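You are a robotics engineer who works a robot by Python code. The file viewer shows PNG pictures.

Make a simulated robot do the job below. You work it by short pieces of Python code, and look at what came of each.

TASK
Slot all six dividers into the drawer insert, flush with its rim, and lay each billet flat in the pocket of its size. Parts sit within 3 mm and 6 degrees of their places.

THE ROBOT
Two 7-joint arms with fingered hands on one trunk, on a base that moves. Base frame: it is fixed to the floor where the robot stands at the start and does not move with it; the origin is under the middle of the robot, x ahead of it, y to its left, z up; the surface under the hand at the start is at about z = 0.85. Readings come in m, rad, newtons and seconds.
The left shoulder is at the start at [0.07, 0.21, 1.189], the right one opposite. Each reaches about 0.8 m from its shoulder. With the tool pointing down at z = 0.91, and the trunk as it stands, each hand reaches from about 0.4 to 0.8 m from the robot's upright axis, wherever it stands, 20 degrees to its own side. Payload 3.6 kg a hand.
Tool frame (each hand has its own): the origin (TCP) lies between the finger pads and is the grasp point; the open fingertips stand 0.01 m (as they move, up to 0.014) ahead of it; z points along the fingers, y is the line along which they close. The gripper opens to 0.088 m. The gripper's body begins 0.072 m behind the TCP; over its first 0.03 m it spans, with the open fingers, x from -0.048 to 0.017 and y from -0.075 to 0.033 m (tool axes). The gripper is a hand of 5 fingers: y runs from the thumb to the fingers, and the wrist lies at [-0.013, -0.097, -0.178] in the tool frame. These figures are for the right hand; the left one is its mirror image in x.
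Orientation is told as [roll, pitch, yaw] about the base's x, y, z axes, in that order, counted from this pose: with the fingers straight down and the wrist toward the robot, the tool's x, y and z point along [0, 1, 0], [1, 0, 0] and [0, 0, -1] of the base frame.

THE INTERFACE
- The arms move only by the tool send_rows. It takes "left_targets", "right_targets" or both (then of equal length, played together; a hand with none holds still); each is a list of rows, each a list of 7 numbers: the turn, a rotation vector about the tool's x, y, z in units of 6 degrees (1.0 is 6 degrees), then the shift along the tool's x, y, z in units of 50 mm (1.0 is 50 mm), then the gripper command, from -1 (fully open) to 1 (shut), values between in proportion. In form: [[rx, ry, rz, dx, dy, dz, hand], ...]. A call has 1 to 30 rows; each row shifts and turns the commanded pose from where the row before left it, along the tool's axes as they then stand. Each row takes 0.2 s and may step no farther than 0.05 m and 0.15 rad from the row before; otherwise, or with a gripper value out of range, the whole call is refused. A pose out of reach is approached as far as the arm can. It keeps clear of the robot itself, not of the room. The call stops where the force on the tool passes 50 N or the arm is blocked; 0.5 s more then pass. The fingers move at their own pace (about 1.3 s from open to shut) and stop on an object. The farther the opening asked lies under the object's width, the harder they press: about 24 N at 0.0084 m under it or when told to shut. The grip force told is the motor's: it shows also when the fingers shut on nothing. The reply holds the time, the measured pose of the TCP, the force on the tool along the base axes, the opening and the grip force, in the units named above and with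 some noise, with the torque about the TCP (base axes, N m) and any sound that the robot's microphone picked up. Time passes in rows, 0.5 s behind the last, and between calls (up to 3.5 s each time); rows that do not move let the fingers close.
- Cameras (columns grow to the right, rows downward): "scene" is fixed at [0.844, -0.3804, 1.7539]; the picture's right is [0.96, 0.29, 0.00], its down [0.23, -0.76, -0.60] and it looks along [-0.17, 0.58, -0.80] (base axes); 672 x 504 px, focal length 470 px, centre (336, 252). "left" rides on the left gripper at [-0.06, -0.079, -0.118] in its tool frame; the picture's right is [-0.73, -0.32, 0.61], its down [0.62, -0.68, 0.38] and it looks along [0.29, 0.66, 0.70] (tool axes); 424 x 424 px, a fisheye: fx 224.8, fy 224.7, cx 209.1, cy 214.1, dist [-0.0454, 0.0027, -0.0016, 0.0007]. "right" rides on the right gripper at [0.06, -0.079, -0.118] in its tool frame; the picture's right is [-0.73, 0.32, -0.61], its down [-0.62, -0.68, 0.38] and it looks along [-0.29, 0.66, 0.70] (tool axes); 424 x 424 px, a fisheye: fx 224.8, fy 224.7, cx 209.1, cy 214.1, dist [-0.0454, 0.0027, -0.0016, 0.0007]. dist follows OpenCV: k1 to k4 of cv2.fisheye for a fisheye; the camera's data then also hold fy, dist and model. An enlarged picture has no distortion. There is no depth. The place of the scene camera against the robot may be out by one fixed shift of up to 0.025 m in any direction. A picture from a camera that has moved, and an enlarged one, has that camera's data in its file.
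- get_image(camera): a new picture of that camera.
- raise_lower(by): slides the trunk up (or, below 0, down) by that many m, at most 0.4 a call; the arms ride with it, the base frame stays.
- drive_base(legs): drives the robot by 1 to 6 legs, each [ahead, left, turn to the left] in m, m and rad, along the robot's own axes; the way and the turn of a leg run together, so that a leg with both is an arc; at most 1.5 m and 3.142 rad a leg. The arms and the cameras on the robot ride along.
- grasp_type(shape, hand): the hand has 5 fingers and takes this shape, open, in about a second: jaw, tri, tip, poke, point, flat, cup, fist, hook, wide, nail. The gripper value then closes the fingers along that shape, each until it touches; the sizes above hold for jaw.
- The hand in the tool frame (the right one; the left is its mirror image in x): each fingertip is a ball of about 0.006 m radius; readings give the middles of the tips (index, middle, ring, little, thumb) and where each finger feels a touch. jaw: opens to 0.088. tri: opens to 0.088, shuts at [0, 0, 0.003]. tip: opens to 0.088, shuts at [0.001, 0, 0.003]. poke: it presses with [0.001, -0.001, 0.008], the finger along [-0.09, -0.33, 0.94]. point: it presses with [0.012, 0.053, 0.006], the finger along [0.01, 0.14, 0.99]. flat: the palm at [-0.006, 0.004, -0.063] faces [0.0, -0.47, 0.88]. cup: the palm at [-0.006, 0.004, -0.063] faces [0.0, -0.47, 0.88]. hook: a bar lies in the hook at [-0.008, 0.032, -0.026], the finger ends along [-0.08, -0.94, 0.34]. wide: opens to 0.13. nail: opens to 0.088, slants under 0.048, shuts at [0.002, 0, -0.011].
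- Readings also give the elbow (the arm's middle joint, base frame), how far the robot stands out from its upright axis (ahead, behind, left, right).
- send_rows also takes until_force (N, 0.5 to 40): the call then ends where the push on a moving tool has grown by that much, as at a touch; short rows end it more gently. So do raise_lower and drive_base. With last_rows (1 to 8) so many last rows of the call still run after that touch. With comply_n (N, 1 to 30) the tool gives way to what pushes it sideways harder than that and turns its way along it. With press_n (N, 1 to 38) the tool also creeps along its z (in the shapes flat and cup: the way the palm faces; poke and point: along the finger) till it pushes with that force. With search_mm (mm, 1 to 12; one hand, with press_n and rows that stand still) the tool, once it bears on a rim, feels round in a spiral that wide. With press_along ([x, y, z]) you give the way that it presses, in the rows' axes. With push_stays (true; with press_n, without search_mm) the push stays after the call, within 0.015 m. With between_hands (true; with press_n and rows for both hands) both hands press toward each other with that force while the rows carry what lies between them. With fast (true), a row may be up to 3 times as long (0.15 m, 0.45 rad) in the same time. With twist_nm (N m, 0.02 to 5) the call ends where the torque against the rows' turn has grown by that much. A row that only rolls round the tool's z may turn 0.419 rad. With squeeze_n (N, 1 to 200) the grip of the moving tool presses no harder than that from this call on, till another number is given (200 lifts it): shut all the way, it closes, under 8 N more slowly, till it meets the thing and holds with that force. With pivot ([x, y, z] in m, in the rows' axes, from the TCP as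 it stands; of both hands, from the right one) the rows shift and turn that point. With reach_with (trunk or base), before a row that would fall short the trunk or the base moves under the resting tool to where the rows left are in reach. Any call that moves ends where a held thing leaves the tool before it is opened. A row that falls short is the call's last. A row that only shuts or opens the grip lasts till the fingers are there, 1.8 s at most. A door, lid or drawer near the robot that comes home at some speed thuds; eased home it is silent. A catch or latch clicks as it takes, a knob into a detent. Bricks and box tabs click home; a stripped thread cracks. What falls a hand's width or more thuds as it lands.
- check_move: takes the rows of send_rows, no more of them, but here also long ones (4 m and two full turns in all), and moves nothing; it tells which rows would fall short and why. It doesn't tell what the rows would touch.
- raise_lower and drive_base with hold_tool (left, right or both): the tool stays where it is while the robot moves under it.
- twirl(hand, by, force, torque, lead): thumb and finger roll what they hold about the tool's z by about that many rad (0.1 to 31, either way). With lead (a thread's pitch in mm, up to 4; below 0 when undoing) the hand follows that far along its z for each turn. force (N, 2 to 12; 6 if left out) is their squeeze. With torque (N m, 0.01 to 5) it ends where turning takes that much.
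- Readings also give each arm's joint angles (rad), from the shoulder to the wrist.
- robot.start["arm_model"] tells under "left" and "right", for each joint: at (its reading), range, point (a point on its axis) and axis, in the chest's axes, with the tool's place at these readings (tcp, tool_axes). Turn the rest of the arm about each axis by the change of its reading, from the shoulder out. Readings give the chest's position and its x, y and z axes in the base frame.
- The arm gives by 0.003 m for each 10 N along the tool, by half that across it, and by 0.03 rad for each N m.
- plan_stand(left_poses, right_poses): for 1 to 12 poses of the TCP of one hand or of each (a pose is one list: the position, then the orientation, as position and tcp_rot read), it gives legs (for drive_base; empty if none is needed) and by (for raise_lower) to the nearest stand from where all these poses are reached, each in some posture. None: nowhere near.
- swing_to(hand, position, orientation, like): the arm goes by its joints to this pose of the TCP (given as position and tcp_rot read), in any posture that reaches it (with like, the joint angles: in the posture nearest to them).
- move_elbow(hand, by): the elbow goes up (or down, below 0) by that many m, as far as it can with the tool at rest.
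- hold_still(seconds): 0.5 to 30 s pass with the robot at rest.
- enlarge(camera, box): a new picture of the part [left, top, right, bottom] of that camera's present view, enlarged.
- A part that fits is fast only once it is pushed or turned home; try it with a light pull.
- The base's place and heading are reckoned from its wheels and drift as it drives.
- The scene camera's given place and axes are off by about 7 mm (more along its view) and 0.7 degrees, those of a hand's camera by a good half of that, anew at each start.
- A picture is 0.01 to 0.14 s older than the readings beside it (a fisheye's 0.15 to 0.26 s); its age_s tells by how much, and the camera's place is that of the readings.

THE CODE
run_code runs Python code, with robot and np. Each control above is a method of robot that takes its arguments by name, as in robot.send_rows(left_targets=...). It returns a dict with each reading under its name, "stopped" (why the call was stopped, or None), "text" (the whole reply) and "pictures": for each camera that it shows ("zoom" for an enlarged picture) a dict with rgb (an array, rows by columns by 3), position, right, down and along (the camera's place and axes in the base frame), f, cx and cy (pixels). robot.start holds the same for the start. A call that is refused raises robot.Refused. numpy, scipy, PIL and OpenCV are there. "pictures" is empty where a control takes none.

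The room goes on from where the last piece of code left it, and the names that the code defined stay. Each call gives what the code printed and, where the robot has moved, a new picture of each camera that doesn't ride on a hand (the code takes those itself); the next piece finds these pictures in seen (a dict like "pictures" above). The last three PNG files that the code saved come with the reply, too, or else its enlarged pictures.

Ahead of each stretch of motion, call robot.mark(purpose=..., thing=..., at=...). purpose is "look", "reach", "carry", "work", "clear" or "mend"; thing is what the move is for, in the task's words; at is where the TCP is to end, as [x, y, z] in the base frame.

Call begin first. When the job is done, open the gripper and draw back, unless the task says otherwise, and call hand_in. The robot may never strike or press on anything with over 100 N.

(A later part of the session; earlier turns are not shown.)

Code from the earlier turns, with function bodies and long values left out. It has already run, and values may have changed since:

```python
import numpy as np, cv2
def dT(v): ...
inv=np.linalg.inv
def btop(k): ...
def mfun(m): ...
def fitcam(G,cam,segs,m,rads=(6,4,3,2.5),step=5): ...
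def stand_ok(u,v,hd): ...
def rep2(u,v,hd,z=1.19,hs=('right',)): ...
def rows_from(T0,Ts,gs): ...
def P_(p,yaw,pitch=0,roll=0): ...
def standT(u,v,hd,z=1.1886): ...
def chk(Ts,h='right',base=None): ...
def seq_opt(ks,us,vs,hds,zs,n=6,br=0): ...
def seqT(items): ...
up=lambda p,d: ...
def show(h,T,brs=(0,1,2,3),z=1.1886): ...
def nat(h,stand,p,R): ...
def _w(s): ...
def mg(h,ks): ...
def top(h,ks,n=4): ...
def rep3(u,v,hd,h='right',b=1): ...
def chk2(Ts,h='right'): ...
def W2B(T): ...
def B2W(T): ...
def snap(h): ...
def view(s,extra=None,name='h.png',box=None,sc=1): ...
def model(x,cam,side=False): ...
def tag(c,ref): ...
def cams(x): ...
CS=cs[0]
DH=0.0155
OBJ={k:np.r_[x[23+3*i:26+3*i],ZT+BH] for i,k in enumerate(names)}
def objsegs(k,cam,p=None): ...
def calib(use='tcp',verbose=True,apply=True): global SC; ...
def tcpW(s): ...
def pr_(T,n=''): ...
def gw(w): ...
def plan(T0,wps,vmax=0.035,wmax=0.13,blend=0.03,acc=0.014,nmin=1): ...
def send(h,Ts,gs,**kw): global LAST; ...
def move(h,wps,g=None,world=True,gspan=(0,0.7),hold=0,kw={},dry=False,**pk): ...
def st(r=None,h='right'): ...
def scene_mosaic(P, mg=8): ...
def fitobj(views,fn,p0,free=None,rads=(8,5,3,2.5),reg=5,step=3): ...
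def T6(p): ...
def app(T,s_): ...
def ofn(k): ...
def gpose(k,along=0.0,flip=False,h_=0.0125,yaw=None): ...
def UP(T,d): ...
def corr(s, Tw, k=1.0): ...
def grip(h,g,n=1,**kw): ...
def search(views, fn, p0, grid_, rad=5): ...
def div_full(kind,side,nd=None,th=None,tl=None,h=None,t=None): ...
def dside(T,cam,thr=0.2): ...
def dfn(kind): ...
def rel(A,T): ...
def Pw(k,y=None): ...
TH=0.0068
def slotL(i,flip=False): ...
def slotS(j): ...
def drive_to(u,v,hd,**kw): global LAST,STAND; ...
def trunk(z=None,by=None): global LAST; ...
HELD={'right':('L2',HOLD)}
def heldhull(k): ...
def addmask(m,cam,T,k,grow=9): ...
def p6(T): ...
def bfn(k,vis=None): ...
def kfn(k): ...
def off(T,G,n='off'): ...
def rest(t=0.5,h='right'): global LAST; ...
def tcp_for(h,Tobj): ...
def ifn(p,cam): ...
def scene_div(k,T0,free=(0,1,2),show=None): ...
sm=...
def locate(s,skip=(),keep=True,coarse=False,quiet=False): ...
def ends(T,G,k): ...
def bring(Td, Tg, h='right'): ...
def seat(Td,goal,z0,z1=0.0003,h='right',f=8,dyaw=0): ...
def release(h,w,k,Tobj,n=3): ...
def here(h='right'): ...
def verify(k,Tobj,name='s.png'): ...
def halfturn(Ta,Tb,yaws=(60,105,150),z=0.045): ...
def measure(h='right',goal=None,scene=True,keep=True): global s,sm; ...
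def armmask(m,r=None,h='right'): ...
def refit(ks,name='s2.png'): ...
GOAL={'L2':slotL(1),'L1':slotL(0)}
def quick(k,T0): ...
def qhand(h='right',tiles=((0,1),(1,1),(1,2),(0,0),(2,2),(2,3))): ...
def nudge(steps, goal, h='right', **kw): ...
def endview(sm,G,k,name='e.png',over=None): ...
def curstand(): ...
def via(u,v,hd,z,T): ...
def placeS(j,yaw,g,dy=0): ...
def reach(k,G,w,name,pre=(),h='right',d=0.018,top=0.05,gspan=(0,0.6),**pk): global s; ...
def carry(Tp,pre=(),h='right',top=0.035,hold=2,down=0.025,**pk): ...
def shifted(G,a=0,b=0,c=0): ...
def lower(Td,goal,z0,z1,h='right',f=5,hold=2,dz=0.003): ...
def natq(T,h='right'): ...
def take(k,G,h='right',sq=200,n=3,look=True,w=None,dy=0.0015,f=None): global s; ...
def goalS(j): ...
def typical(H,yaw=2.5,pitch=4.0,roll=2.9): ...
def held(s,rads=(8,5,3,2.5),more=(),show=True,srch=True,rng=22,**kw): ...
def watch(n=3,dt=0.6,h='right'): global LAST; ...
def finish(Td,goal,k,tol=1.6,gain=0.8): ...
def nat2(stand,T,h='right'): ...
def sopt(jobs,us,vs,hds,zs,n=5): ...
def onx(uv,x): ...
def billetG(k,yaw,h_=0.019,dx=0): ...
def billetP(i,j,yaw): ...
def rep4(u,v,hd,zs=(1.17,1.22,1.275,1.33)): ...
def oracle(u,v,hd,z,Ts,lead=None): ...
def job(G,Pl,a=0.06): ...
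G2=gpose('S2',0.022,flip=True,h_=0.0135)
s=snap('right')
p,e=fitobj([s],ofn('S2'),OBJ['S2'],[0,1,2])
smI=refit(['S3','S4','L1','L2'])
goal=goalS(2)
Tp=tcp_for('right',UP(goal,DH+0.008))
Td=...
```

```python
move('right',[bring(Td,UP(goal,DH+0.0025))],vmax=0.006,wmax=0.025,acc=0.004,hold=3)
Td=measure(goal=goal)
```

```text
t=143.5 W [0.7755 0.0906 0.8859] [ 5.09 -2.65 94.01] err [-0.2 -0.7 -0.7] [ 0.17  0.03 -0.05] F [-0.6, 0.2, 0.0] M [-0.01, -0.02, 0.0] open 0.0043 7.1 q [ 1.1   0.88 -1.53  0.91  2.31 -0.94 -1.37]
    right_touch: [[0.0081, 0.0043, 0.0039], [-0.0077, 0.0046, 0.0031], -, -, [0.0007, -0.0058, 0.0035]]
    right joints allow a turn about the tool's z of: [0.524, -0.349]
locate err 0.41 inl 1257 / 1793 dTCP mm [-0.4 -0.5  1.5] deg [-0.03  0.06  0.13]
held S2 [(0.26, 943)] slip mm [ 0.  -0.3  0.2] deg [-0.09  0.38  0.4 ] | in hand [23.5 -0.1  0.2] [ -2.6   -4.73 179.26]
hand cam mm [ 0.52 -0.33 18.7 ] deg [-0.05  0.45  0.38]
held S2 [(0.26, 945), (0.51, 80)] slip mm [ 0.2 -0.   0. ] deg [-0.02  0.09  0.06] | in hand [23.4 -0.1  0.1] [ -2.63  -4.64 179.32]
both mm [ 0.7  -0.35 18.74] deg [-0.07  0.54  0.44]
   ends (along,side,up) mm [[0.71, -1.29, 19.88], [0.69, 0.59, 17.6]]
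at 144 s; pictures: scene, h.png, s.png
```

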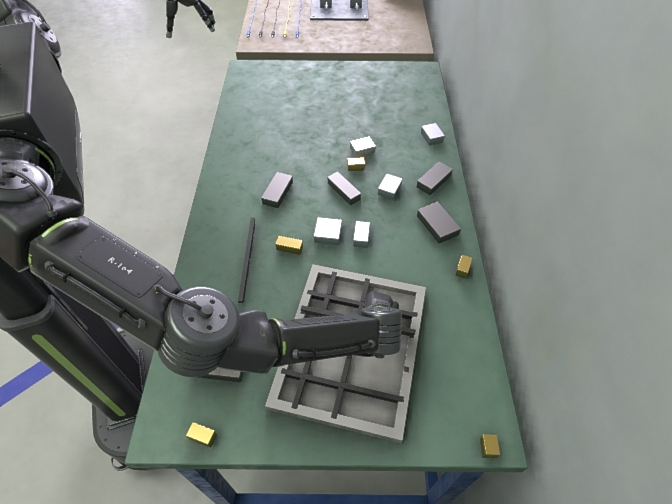

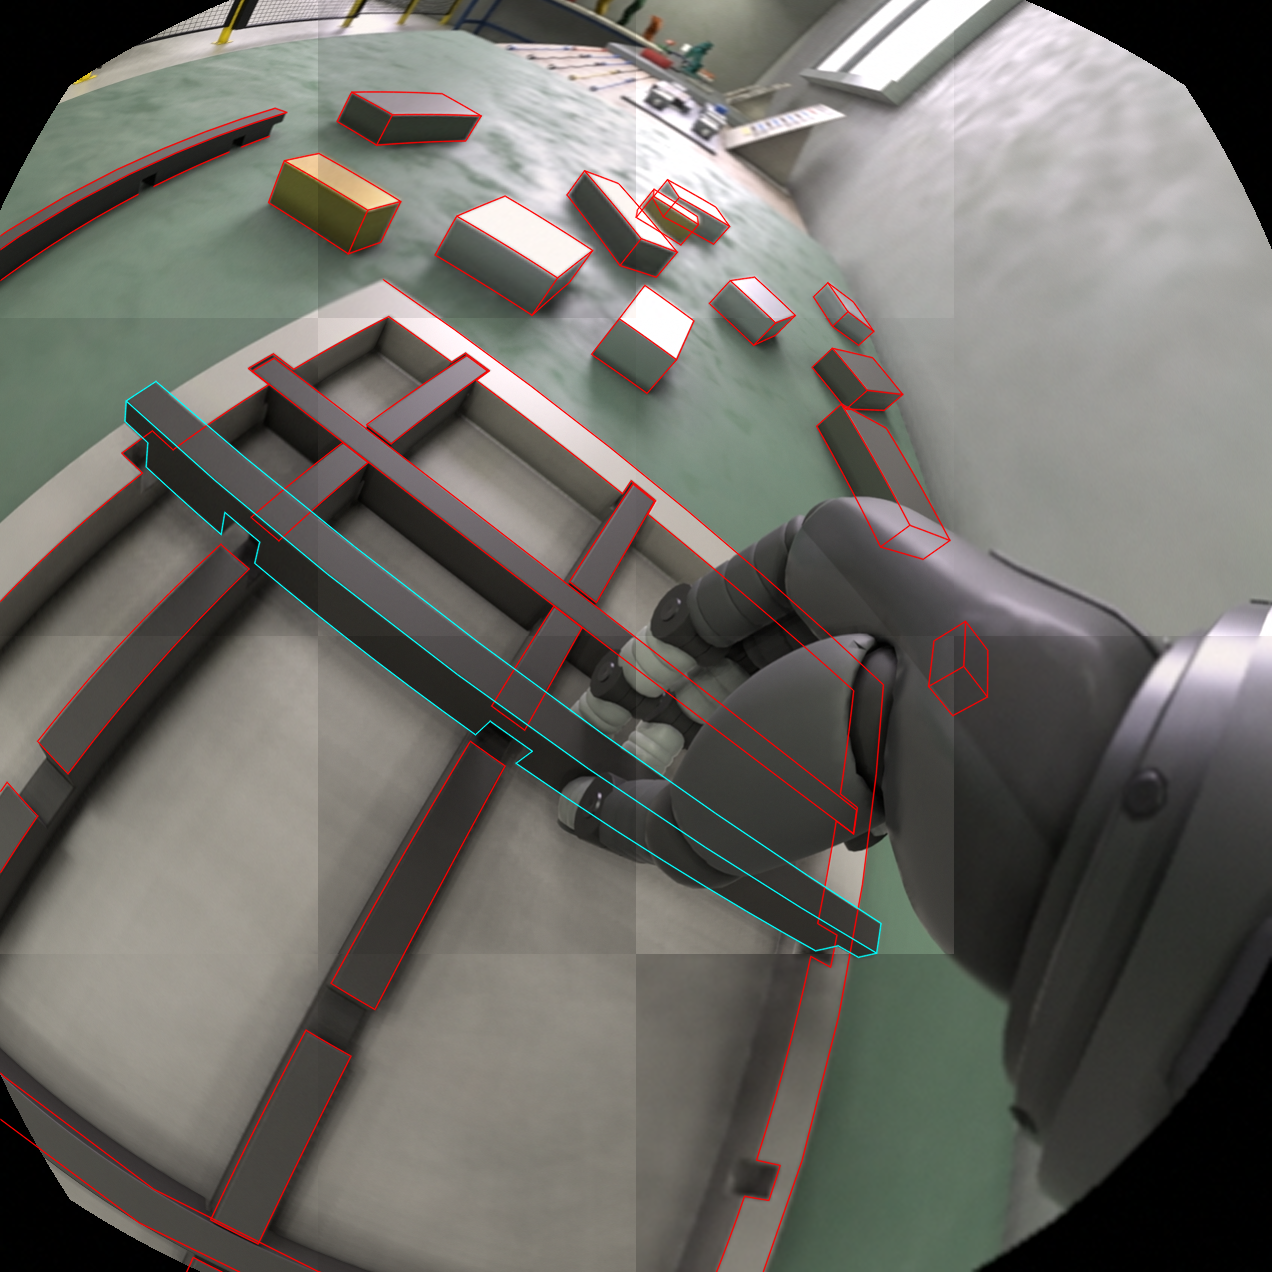

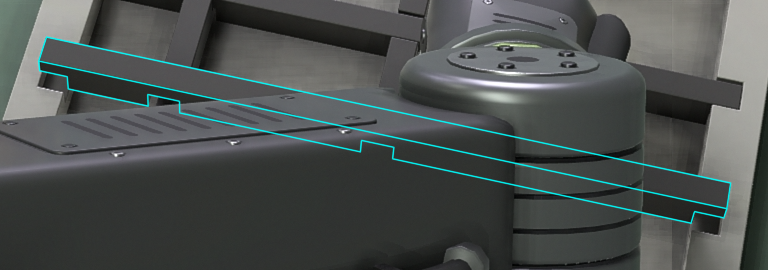

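```python
r=lower(Td,goal,DH+0.0015,TH+0.0022)
Td=measure(goal=goal,keep=False); endview(sm,goal,'S2')
```

```text
t=144.9 W [0.7736 0.0896 0.8769] [ 4.75 -2.77 93.55] err [-1.4 -1.8 -0.2] [ 0.22  0.22 -0.08] F [0.1, -0.4, -0.1] M [0.03, 0.02, 0.0] open 0.0043 6.8 q [ 1.08  0.87 -1.52  0.9   2.32 -0.92 -1.38]
    right_touch: [[0.0079, 0.0044, 0.0037], [-0.0082, 0.0047, 0.0032], -, -, [-0.0001, -0.0063, 0.0026]]
    right joints allow a turn about the tool's z of: [0.524, -0.349]
locate err 0.43 inl 1253 / 1813 dTCP mm [0.5 1.2 1. ] deg [-0.05 -0.09  0.09]
held S2 [(0.23, 944)] slip mm [-0.2 -0.  -0.1] deg [ 0.07 -0.12 -0.07] | in hand [23.5 -0.1  0.2] [ -2.56  -4.77 179.26]
hand cam mm [-0.44  0.54  8.98] deg [ 0.09 -0.08 -0.13]
held S2 [(0.24, 944), (0.46, 96)] slip mm [ 0.1 -0.   0. ] deg [-0.    0.04  0.03] | in hand [23.4 -0.1  0.2] [ -2.56  -4.72 179.28]
both mm [-0.35  0.53  9.  ] deg [ 0.09 -0.03 -0.1 ]
   ends (along,side,up) mm [[-0.35, 0.75, 8.93], [-0.35, 0.32, 9.06]]
at 145 s; pictures: scene, h.png, s.png, e.png
```

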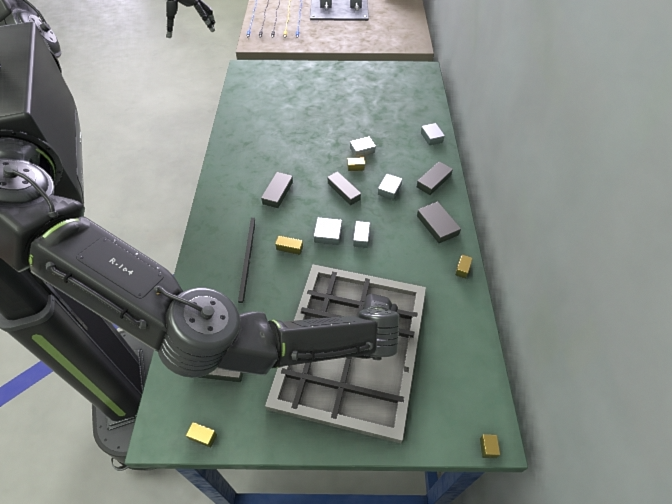

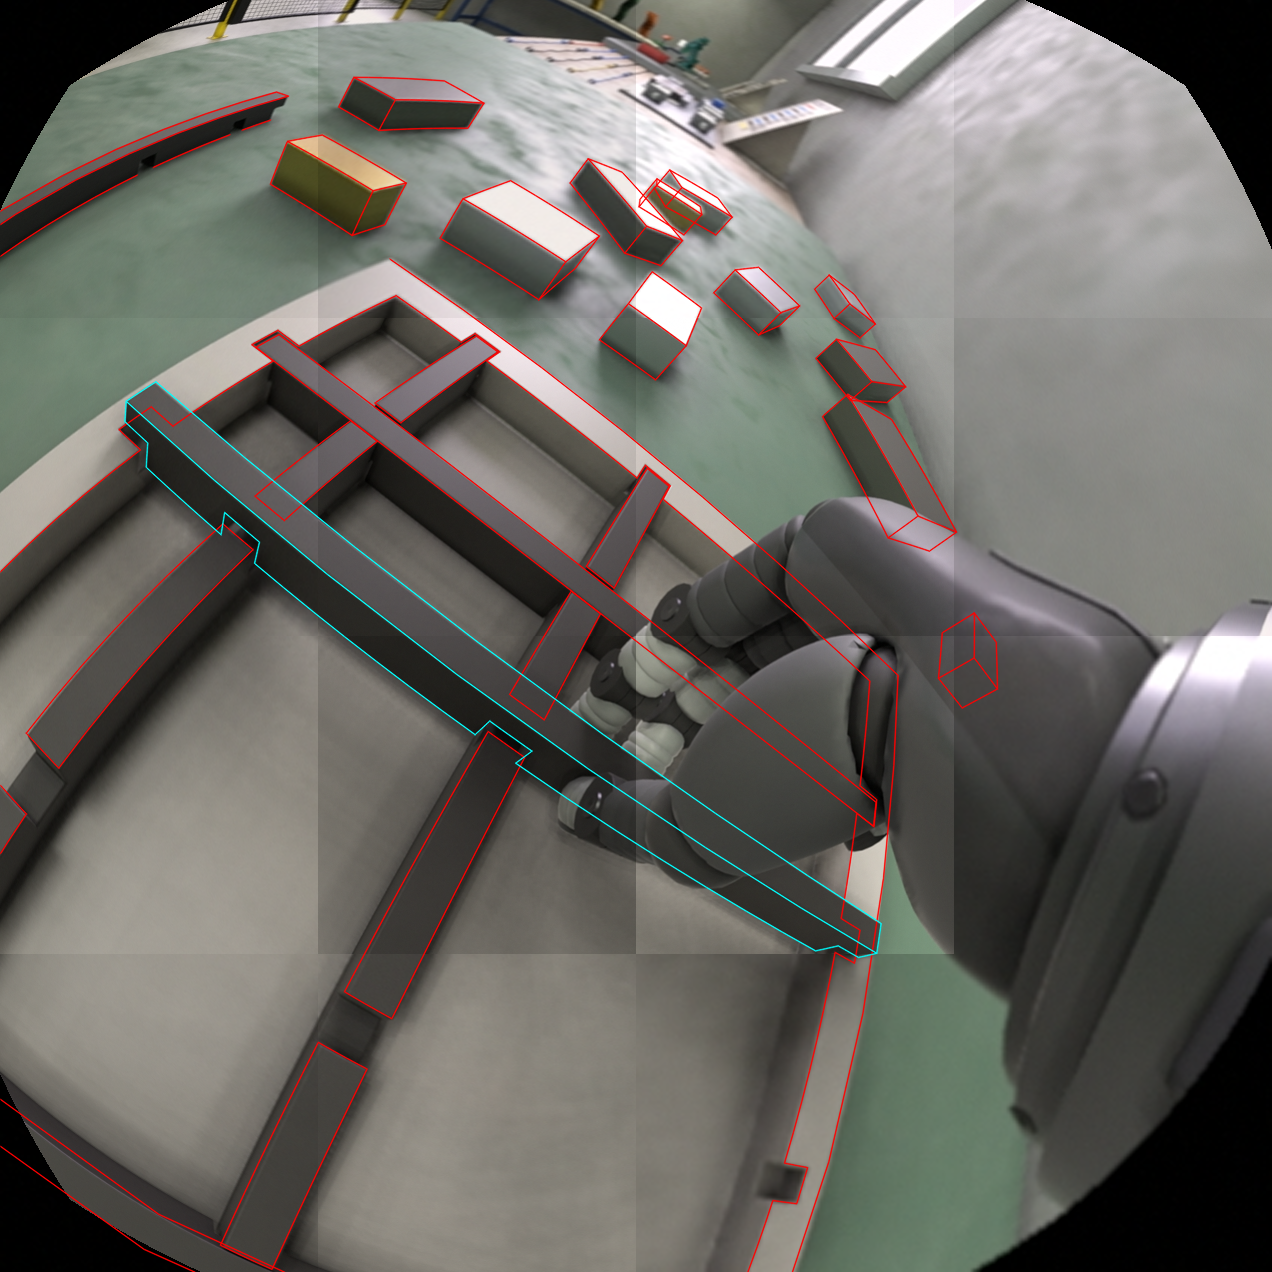

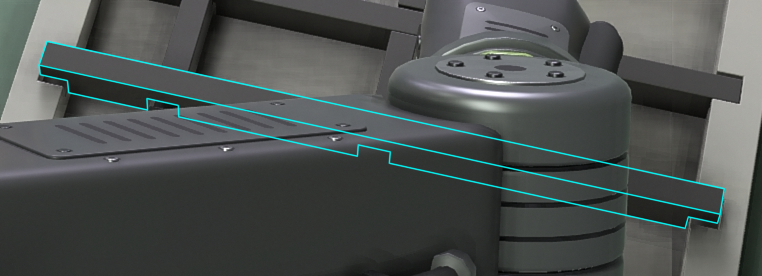

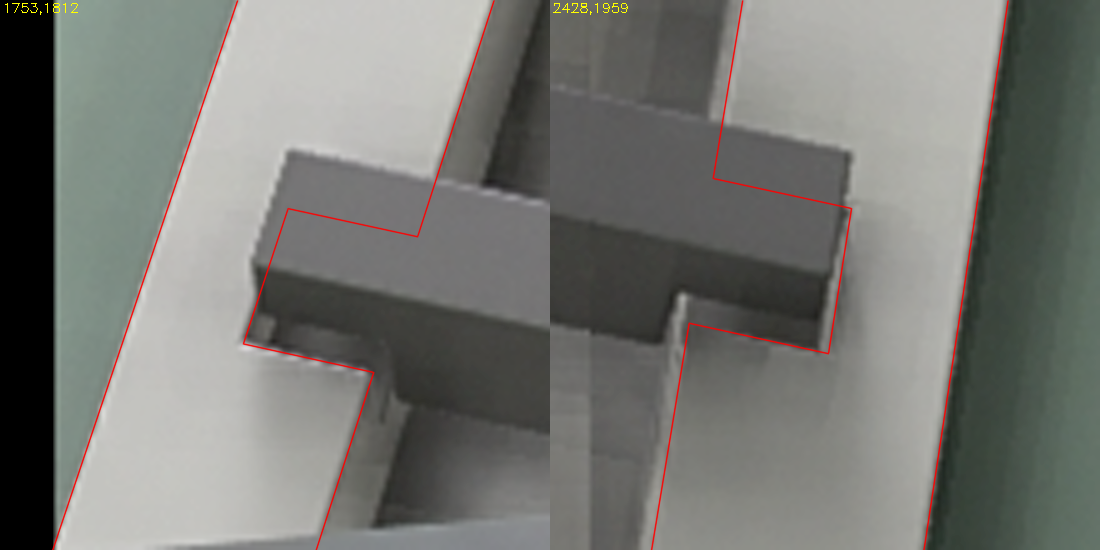

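```python
Td=finish(Td,goal,'S2',gain=0.8)
```

```text
ends (along,side,up) mm [[-0.35, 0.75, 8.93], [-0.35, 0.32, 9.06]]
STOPPED: stopped in row 5 (right hand): the force on the tool changed by as much as was asked; the commanded pose now lies on the row's line, as far along as the tool got
t=146.4 W [0.7758 0.0902 0.8748] [ 4.75 -2.77 93.55] err [0. 0. 0.] [ 0. -0.  0.] F [-2.8, 1.1, 2.1] M [0.0, -0.01, 0.02] open 0.0056 7.3 q [ 1.07  0.87 -1.51  0.88  2.31 -0.92 -1.39]
    right_touch: [[0.0076, 0.0044, 0.0029], [-0.008, 0.0037, 0.0034], -, -, [0.0003, -0.0059, 0.0032]]
    right joints allow a turn about the tool's z of: [0.524, -0.349]
    stopped in row 5 (right hand): the force on the tool changed by as much as was asked; the commanded pose now lies on the row's line, as far along as the tool got
locate err 0.46 inl 1209 / 1818 dTCP mm [-1.1  0.3  1. ] deg [-0.06 -0.15  0.09]
held S2 [(0.26, 945)] slip mm [ 0.2 -0.8  0.9] deg [2.4  0.11 0.61] | in hand [23.3 -0.9 -0.8] [ -0.21  -4.59 179.89]
hand cam mm [ 0.36 -0.62  7.78] deg [2.47 0.02 0.51]
held S2 [(0.27, 946), (0.4, 97)] slip mm [ 0.3 -0.1  0.1] deg [0.04 0.17 0.09] | in hand [23.  -1.  -0.9] [ -0.17  -4.43 179.99]
both mm [ 0.7  -0.68  7.86] deg [2.52 0.19 0.61]
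   ends (along,side,up) mm [[0.7, -1.97, 8.23], [0.69, 0.61, 7.49]]
at 146 s; pictures: scene, h.png, s.png, e.png
```

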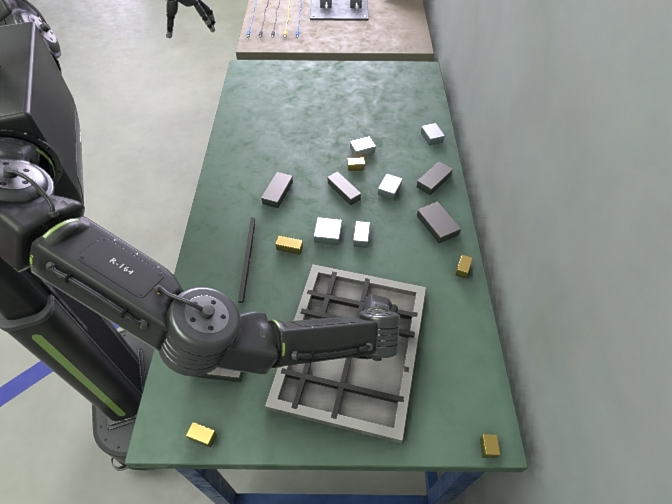

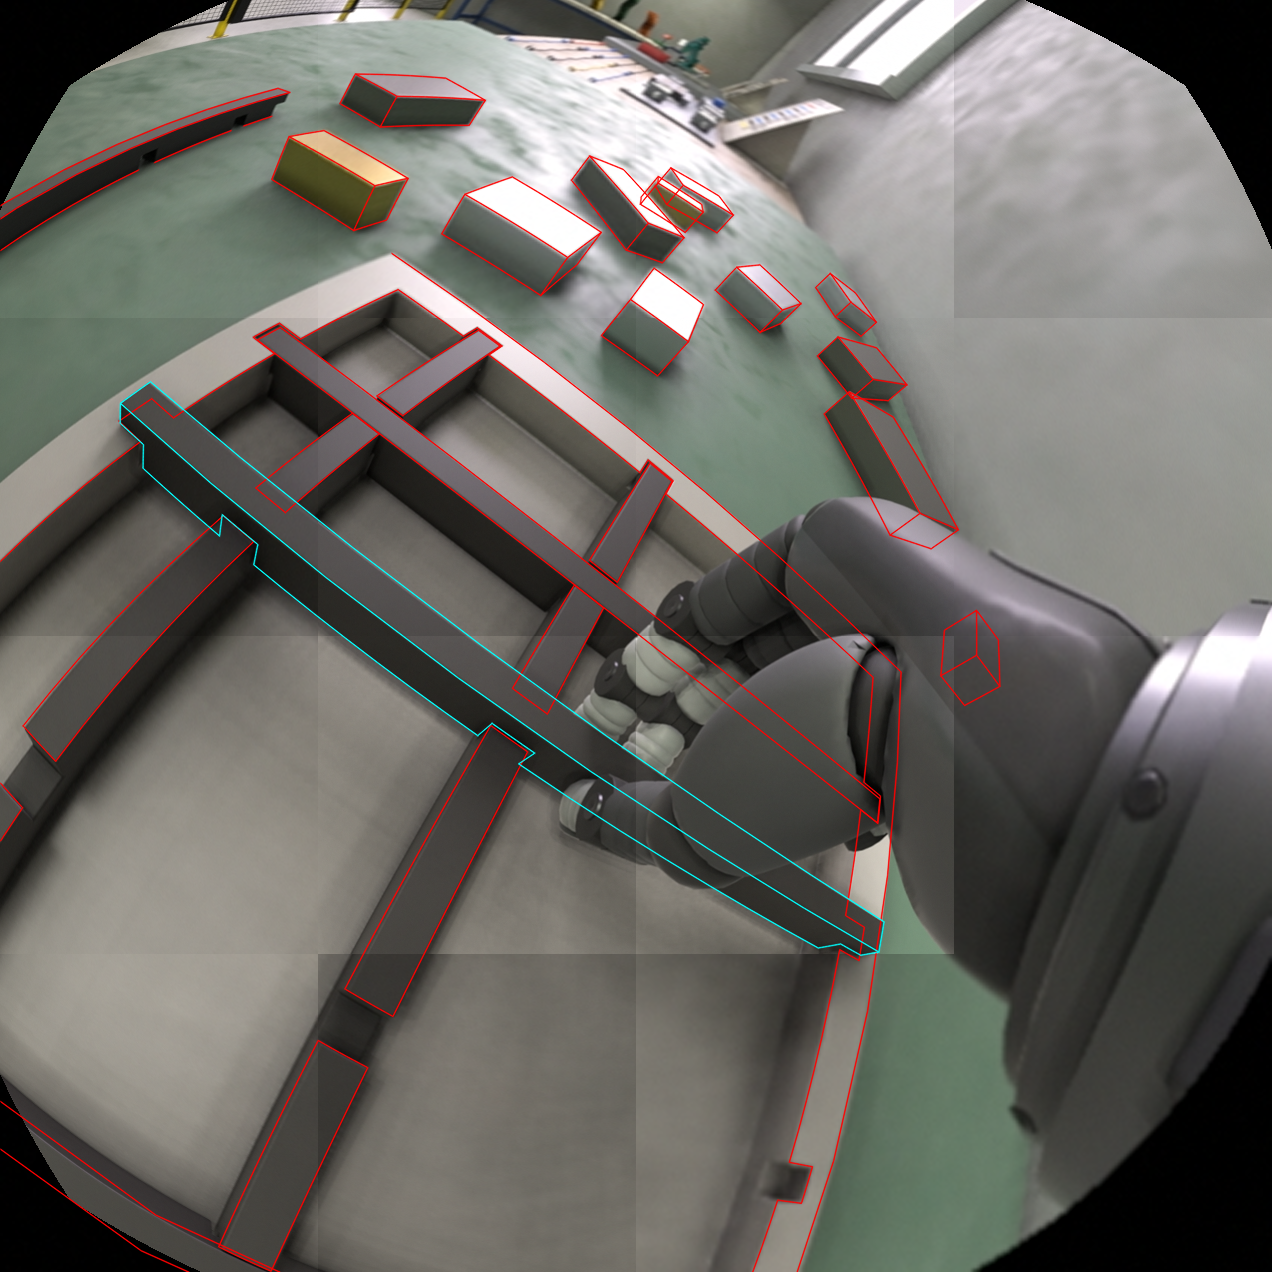

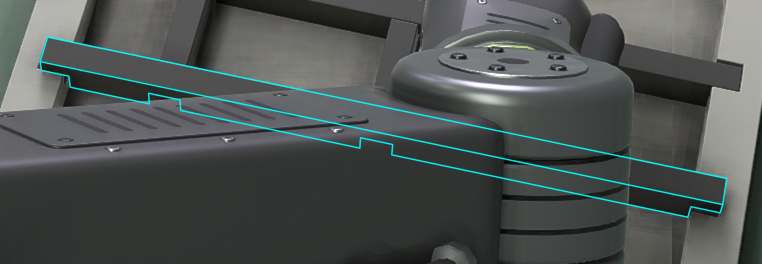

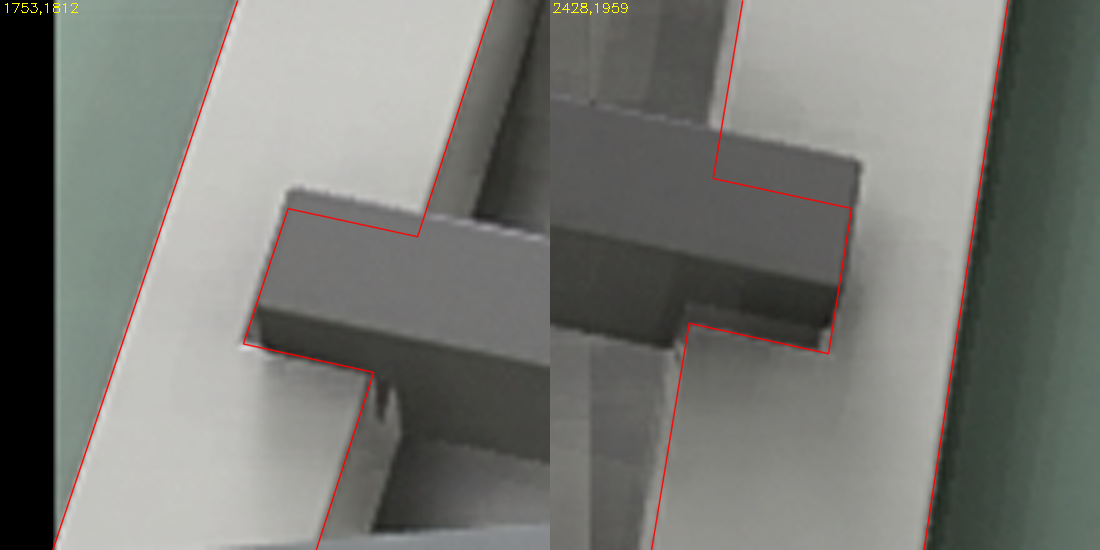

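```python
r=nudge([(-0.6,0.25,0.2,-0.3),(-0.5,0.2,0,-0.3),(0,0,0,0),(0,0,0,0)],goal)
Td=measure(goal=goal,keep=False); endview(sm,goal,'S2')
```

```text
t=147.3 W [0.7749 0.0901 0.8746] [ 4.57 -2.59 93.09] err [ 0.2 -0.2 -0.4] [-0.16 -0.18  0.13] F [0.0, 0.1, 2.5] M [-0.02, -0.02, -0.01] open 0.0056 6.8 q [ 1.07  0.88 -1.51  0.9   2.31 -0.91 -1.38]
    right_touch: [[0.0071, 0.0026, 0.0035], [-0.0079, 0.0043, 0.003], -, -, [-0.0001, -0.0066, 0.0033]]
    right joints allow a turn about the tool's z of: [0.524, -0.349]
locate err 0.47 inl 1223 / 1821 dTCP mm [-0.9  0.3  1.4] deg [0.08 0.06 0.14]
held S2 [(0.23, 933)] slip mm [-2.6  0.3 -0.9] deg [-0.49 -1.46 -0.37] | in hand [25.5 -0.7  0.1] [ -0.63  -5.89 179.63]
hand cam mm [-2.52 -0.29  7.22] deg [ 2.01 -1.25 -0.22]
held S2 [(0.23, 938), (0.49, 80)] slip mm [ 0.1 -0.   0. ] deg [-0.01  0.06  0.04] | in hand [25.4 -0.7  0.1] [ -0.64  -5.83 179.67]
both mm [-2.4  -0.29  7.24] deg [ 2.   -1.19 -0.17]
   ends (along,side,up) mm [[-2.37, 0.12, 4.73], [-2.42, -0.7, 9.74]]
at 147 s; pictures: scene, h.png, s.png, e.png
```

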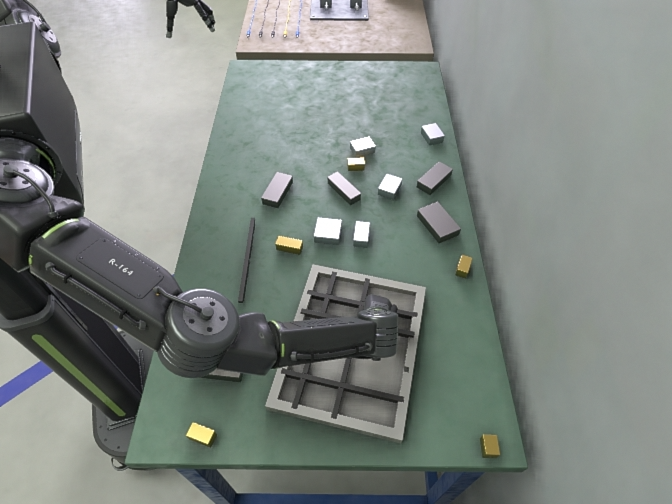

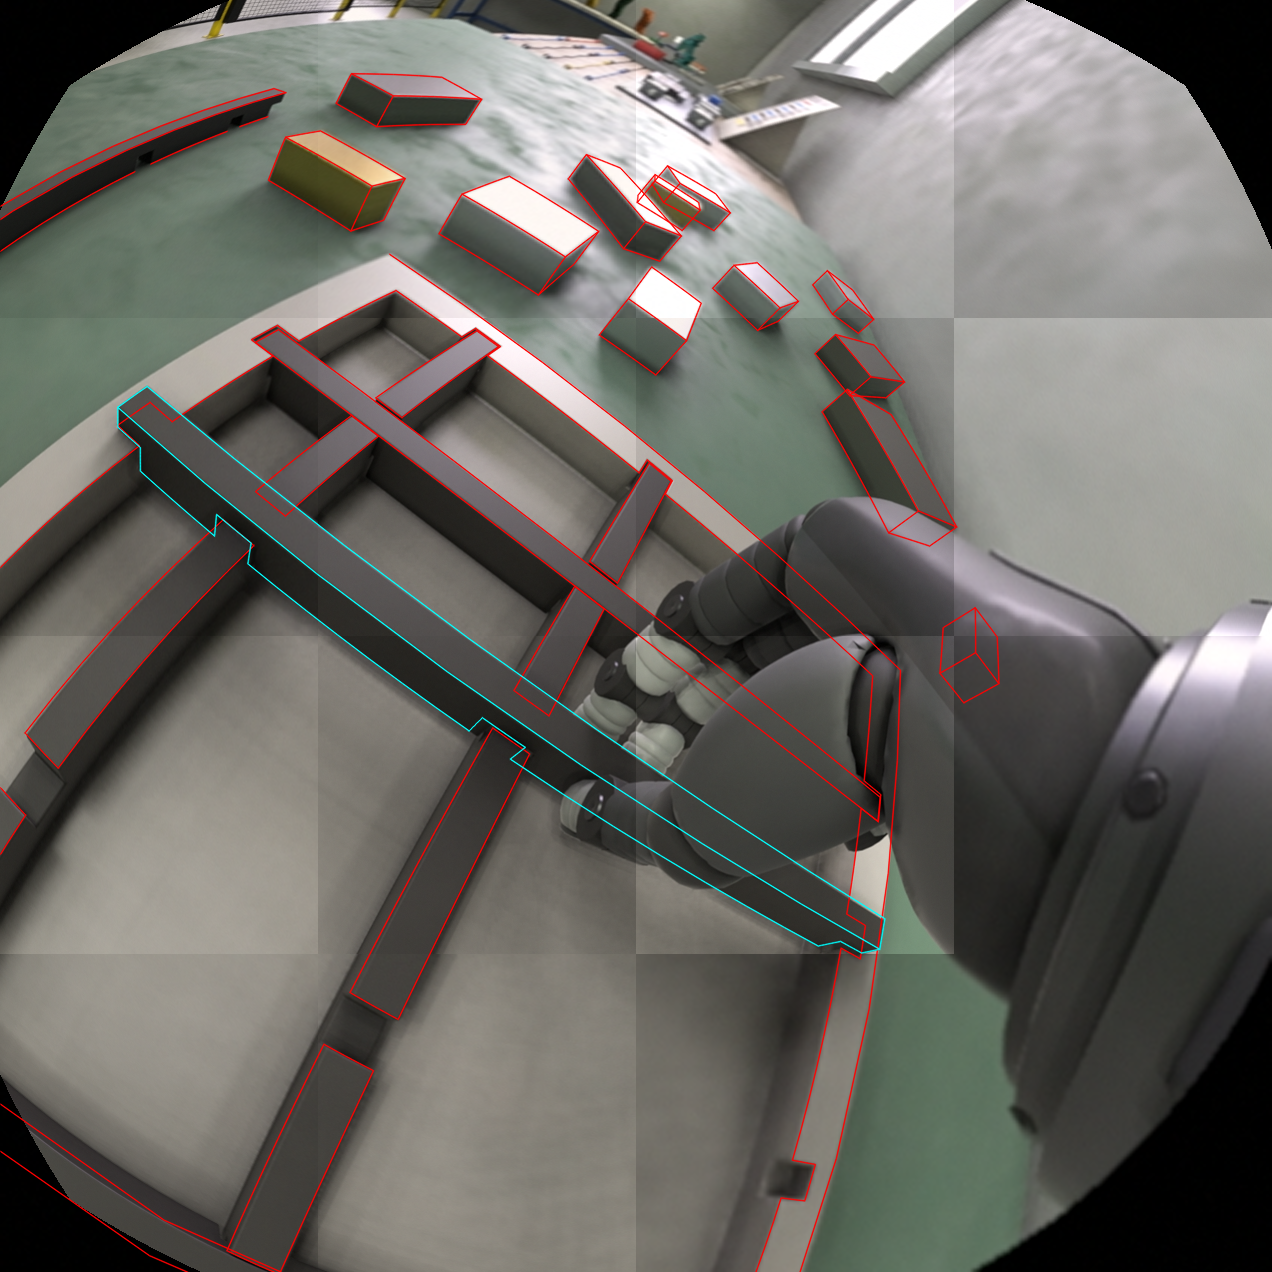

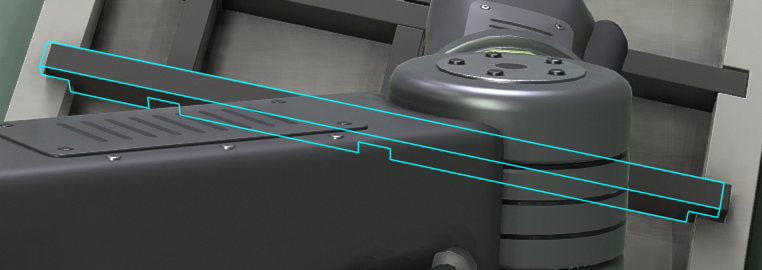

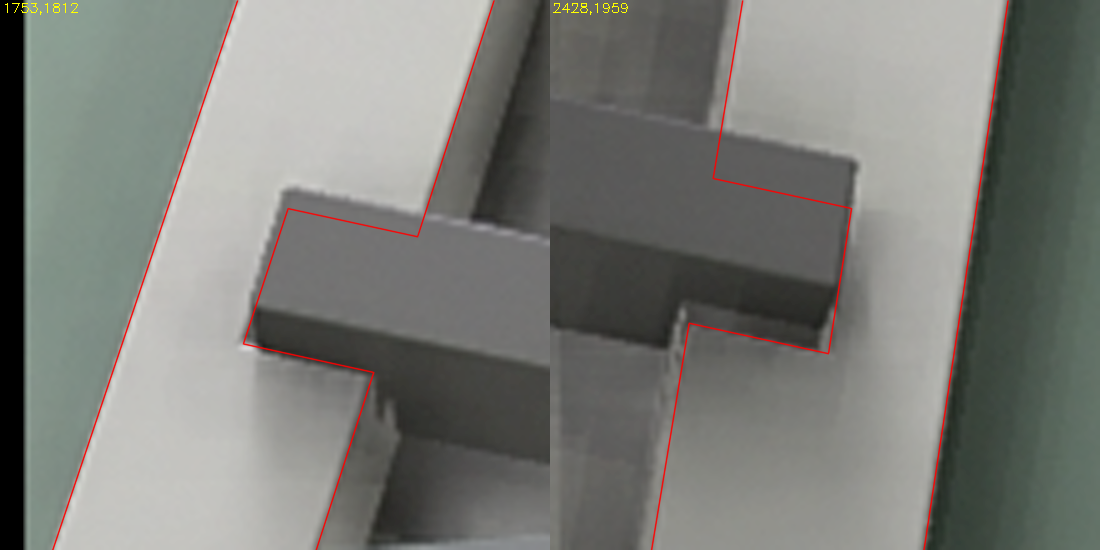

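```python
T0=goal@dT(np.r_[np.radians([2.5,0.19,0.6]),np.array([0.3,-0.68,7.8])*1e-3])
HELD['right']=('S2',inv(tcpW(s))@T0)
Td=held(s,more=[sm],srch=False,rads=(3,2.5,2)); off(Td,goal); ends(Td,goal,'S2')
view(sm,kfn('S2')(p6(Td),CS)(p6(Td)),name='s.png',box=sm['box'])
view(s,s['extra'],name='h2.png',box=(80,340,600,820),sc=2)
```

```text
held S2 [(0.23, 936), (0.4, 107)] slip mm [ 0.2 -0.1  0.1] deg [-0.08 -0.01  0.02] | in hand [22.6 -1.1 -0.7] [  -0.28   -4.44 -179.58]
off mm [ 0.46 -0.73  7.85] deg [2.42 0.18 0.62]
   ends (along,side,up) mm [[0.46, -2.05, 8.21], [0.45, 0.58, 7.49]]
at 147 s; pictures: h.png, s.png, h2.png
```

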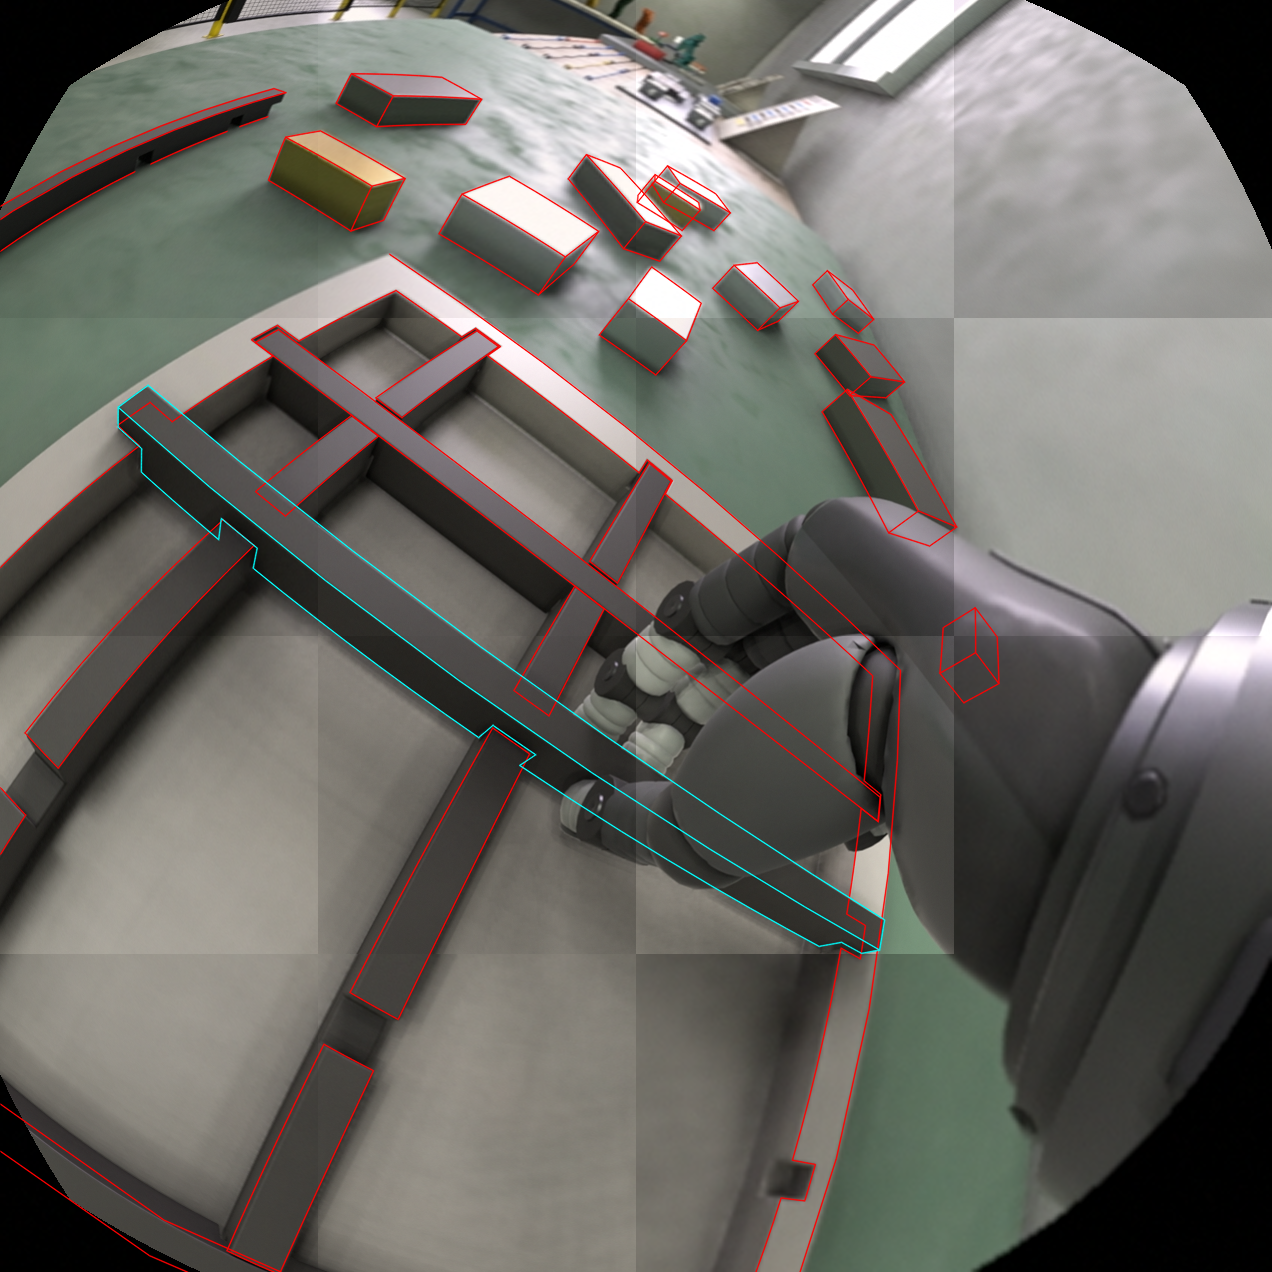

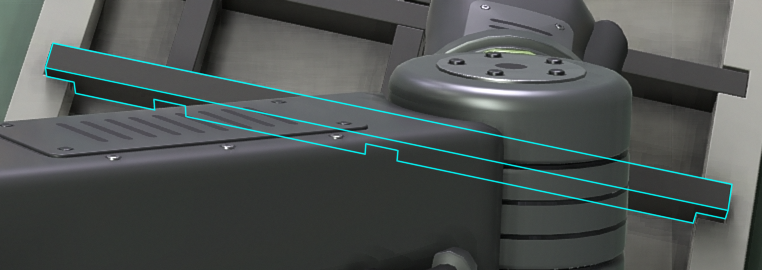

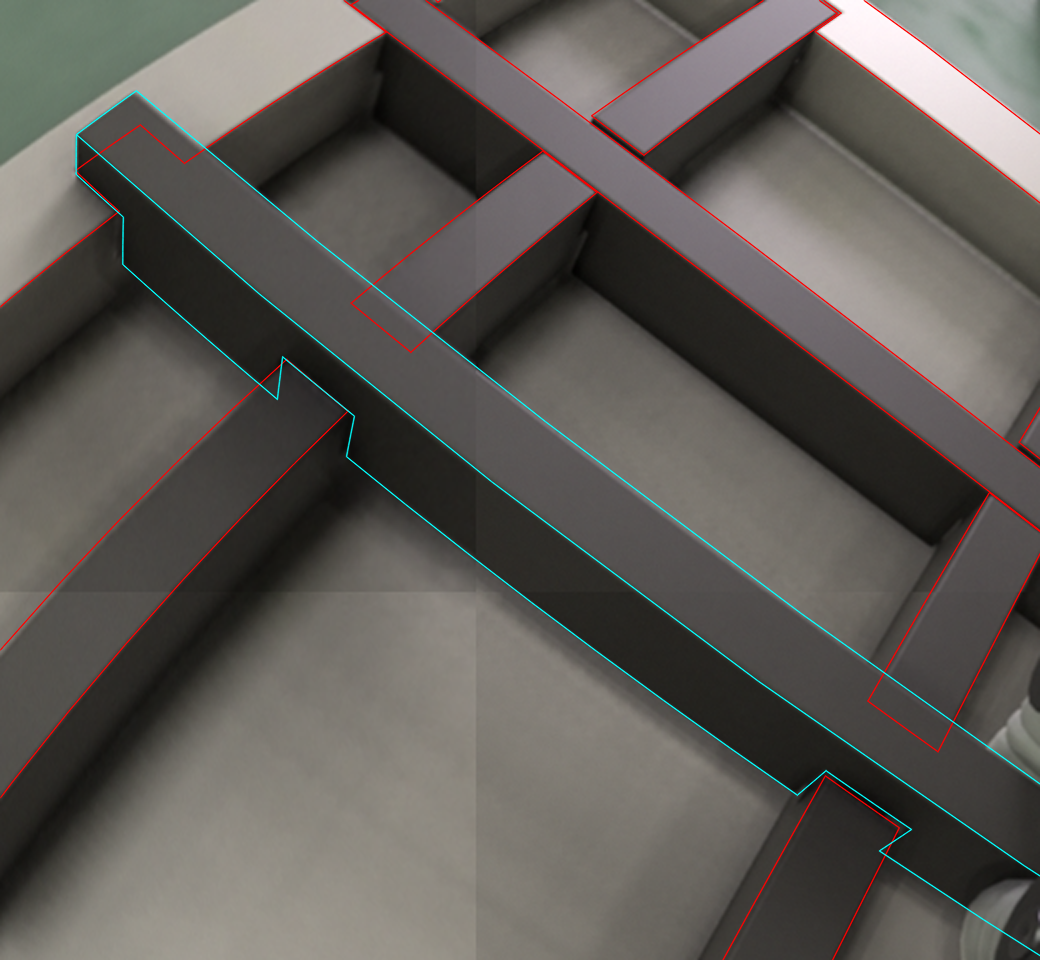

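```python
r=nudge([(0,0.1,0.8,-0.05),(0,0.1,0.7,-0.05),(0,0,0,0),(0,0,0,0)],goal)
def measure2(goal,Tprev,h='right',keep=False):
    global s,sm
    k=HELD[h][0]; s=snap(h); locate(s,keep=keep); sm=scene_mosaic(app(Tprev,heldhull(k)),mg=6); sm['m']=armmask(sm['m']); H0=HELD[h][1]; res=[]
    for T0 in (Tprev,tcpW(s)@H0,shifted(Tprev,0,0,-3),shifted(goal,0,0,0),shifted(goal,0,0,4),shifted(goal,0,0,8)):
        try:
            p,e=fitobj([s,sm],kfn(k),p6(T0),rads=(5,3,2.5,2),step=2); res.append((e[0][1]/(0.3+e[0][0])+3*e[1][1]/(0.3+(e[1][0] or 1)),p,e))
        except Exception as ex: pass
    res.sort(key=lambda t:-t[0])
    for sc_,p,e in res[:3]: off(T6(p),goal,f'{sc_:.0f} {e}')
    Td=T6(res[0][1]); HELD[h]=(k,inv(tcpW(s))@Td); ends(Td,goal,k); s['extra']=kfn(k)(p6(Td),s['cam'])(p6(Td)); view(s,s['extra']); endview(sm,goal,k); return Td
Td=measure2(goal,Td)
```

```text
t=148.2 W [0.7749 0.0909 0.8759] [ 4.75 -2.65 92.98] err [ 0.2  0.4 -0.6] [-0.11 -0.    0.13] F [0.7, -0.1, -0.9] M [0.01, -0.02, -0.02] open 0.0051 6.6 q [ 1.07  0.88 -1.51  0.91  2.31 -0.91 -1.37]
    right_touch: [[0.0073, 0.0032, 0.0033], [-0.0077, 0.0045, 0.0021], -, -, [-0.0009, -0.0064, 0.0035]]
    right joints allow a turn about the tool's z of: [0.524, -0.349]
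locate err 0.48 inl 1218 / 1814 dTCP mm [-1.  -1.1  0. ] deg [-0.01 -0.06  0.16]
2151 [(0.18, 877), (0.7, 108)] mm [0.51 1.19 4.14] deg [ 1.4  -0.89 -0.62]
2109 [(0.22, 882), (0.47, 106)] mm [0.57 1.43 3.72] deg [ 1.43 -0.19 -0.2 ]
1828 [(0.32, 934), (0.68, 105)] mm [ 0.28 -0.36  6.4 ] deg [2.35 1.24 0.66]
   ends (along,side,up) mm [[0.54, 2.52, 2.27], [0.49, -0.15, 6.0]]
at 148 s; pictures: scene, h.png, e.png
```

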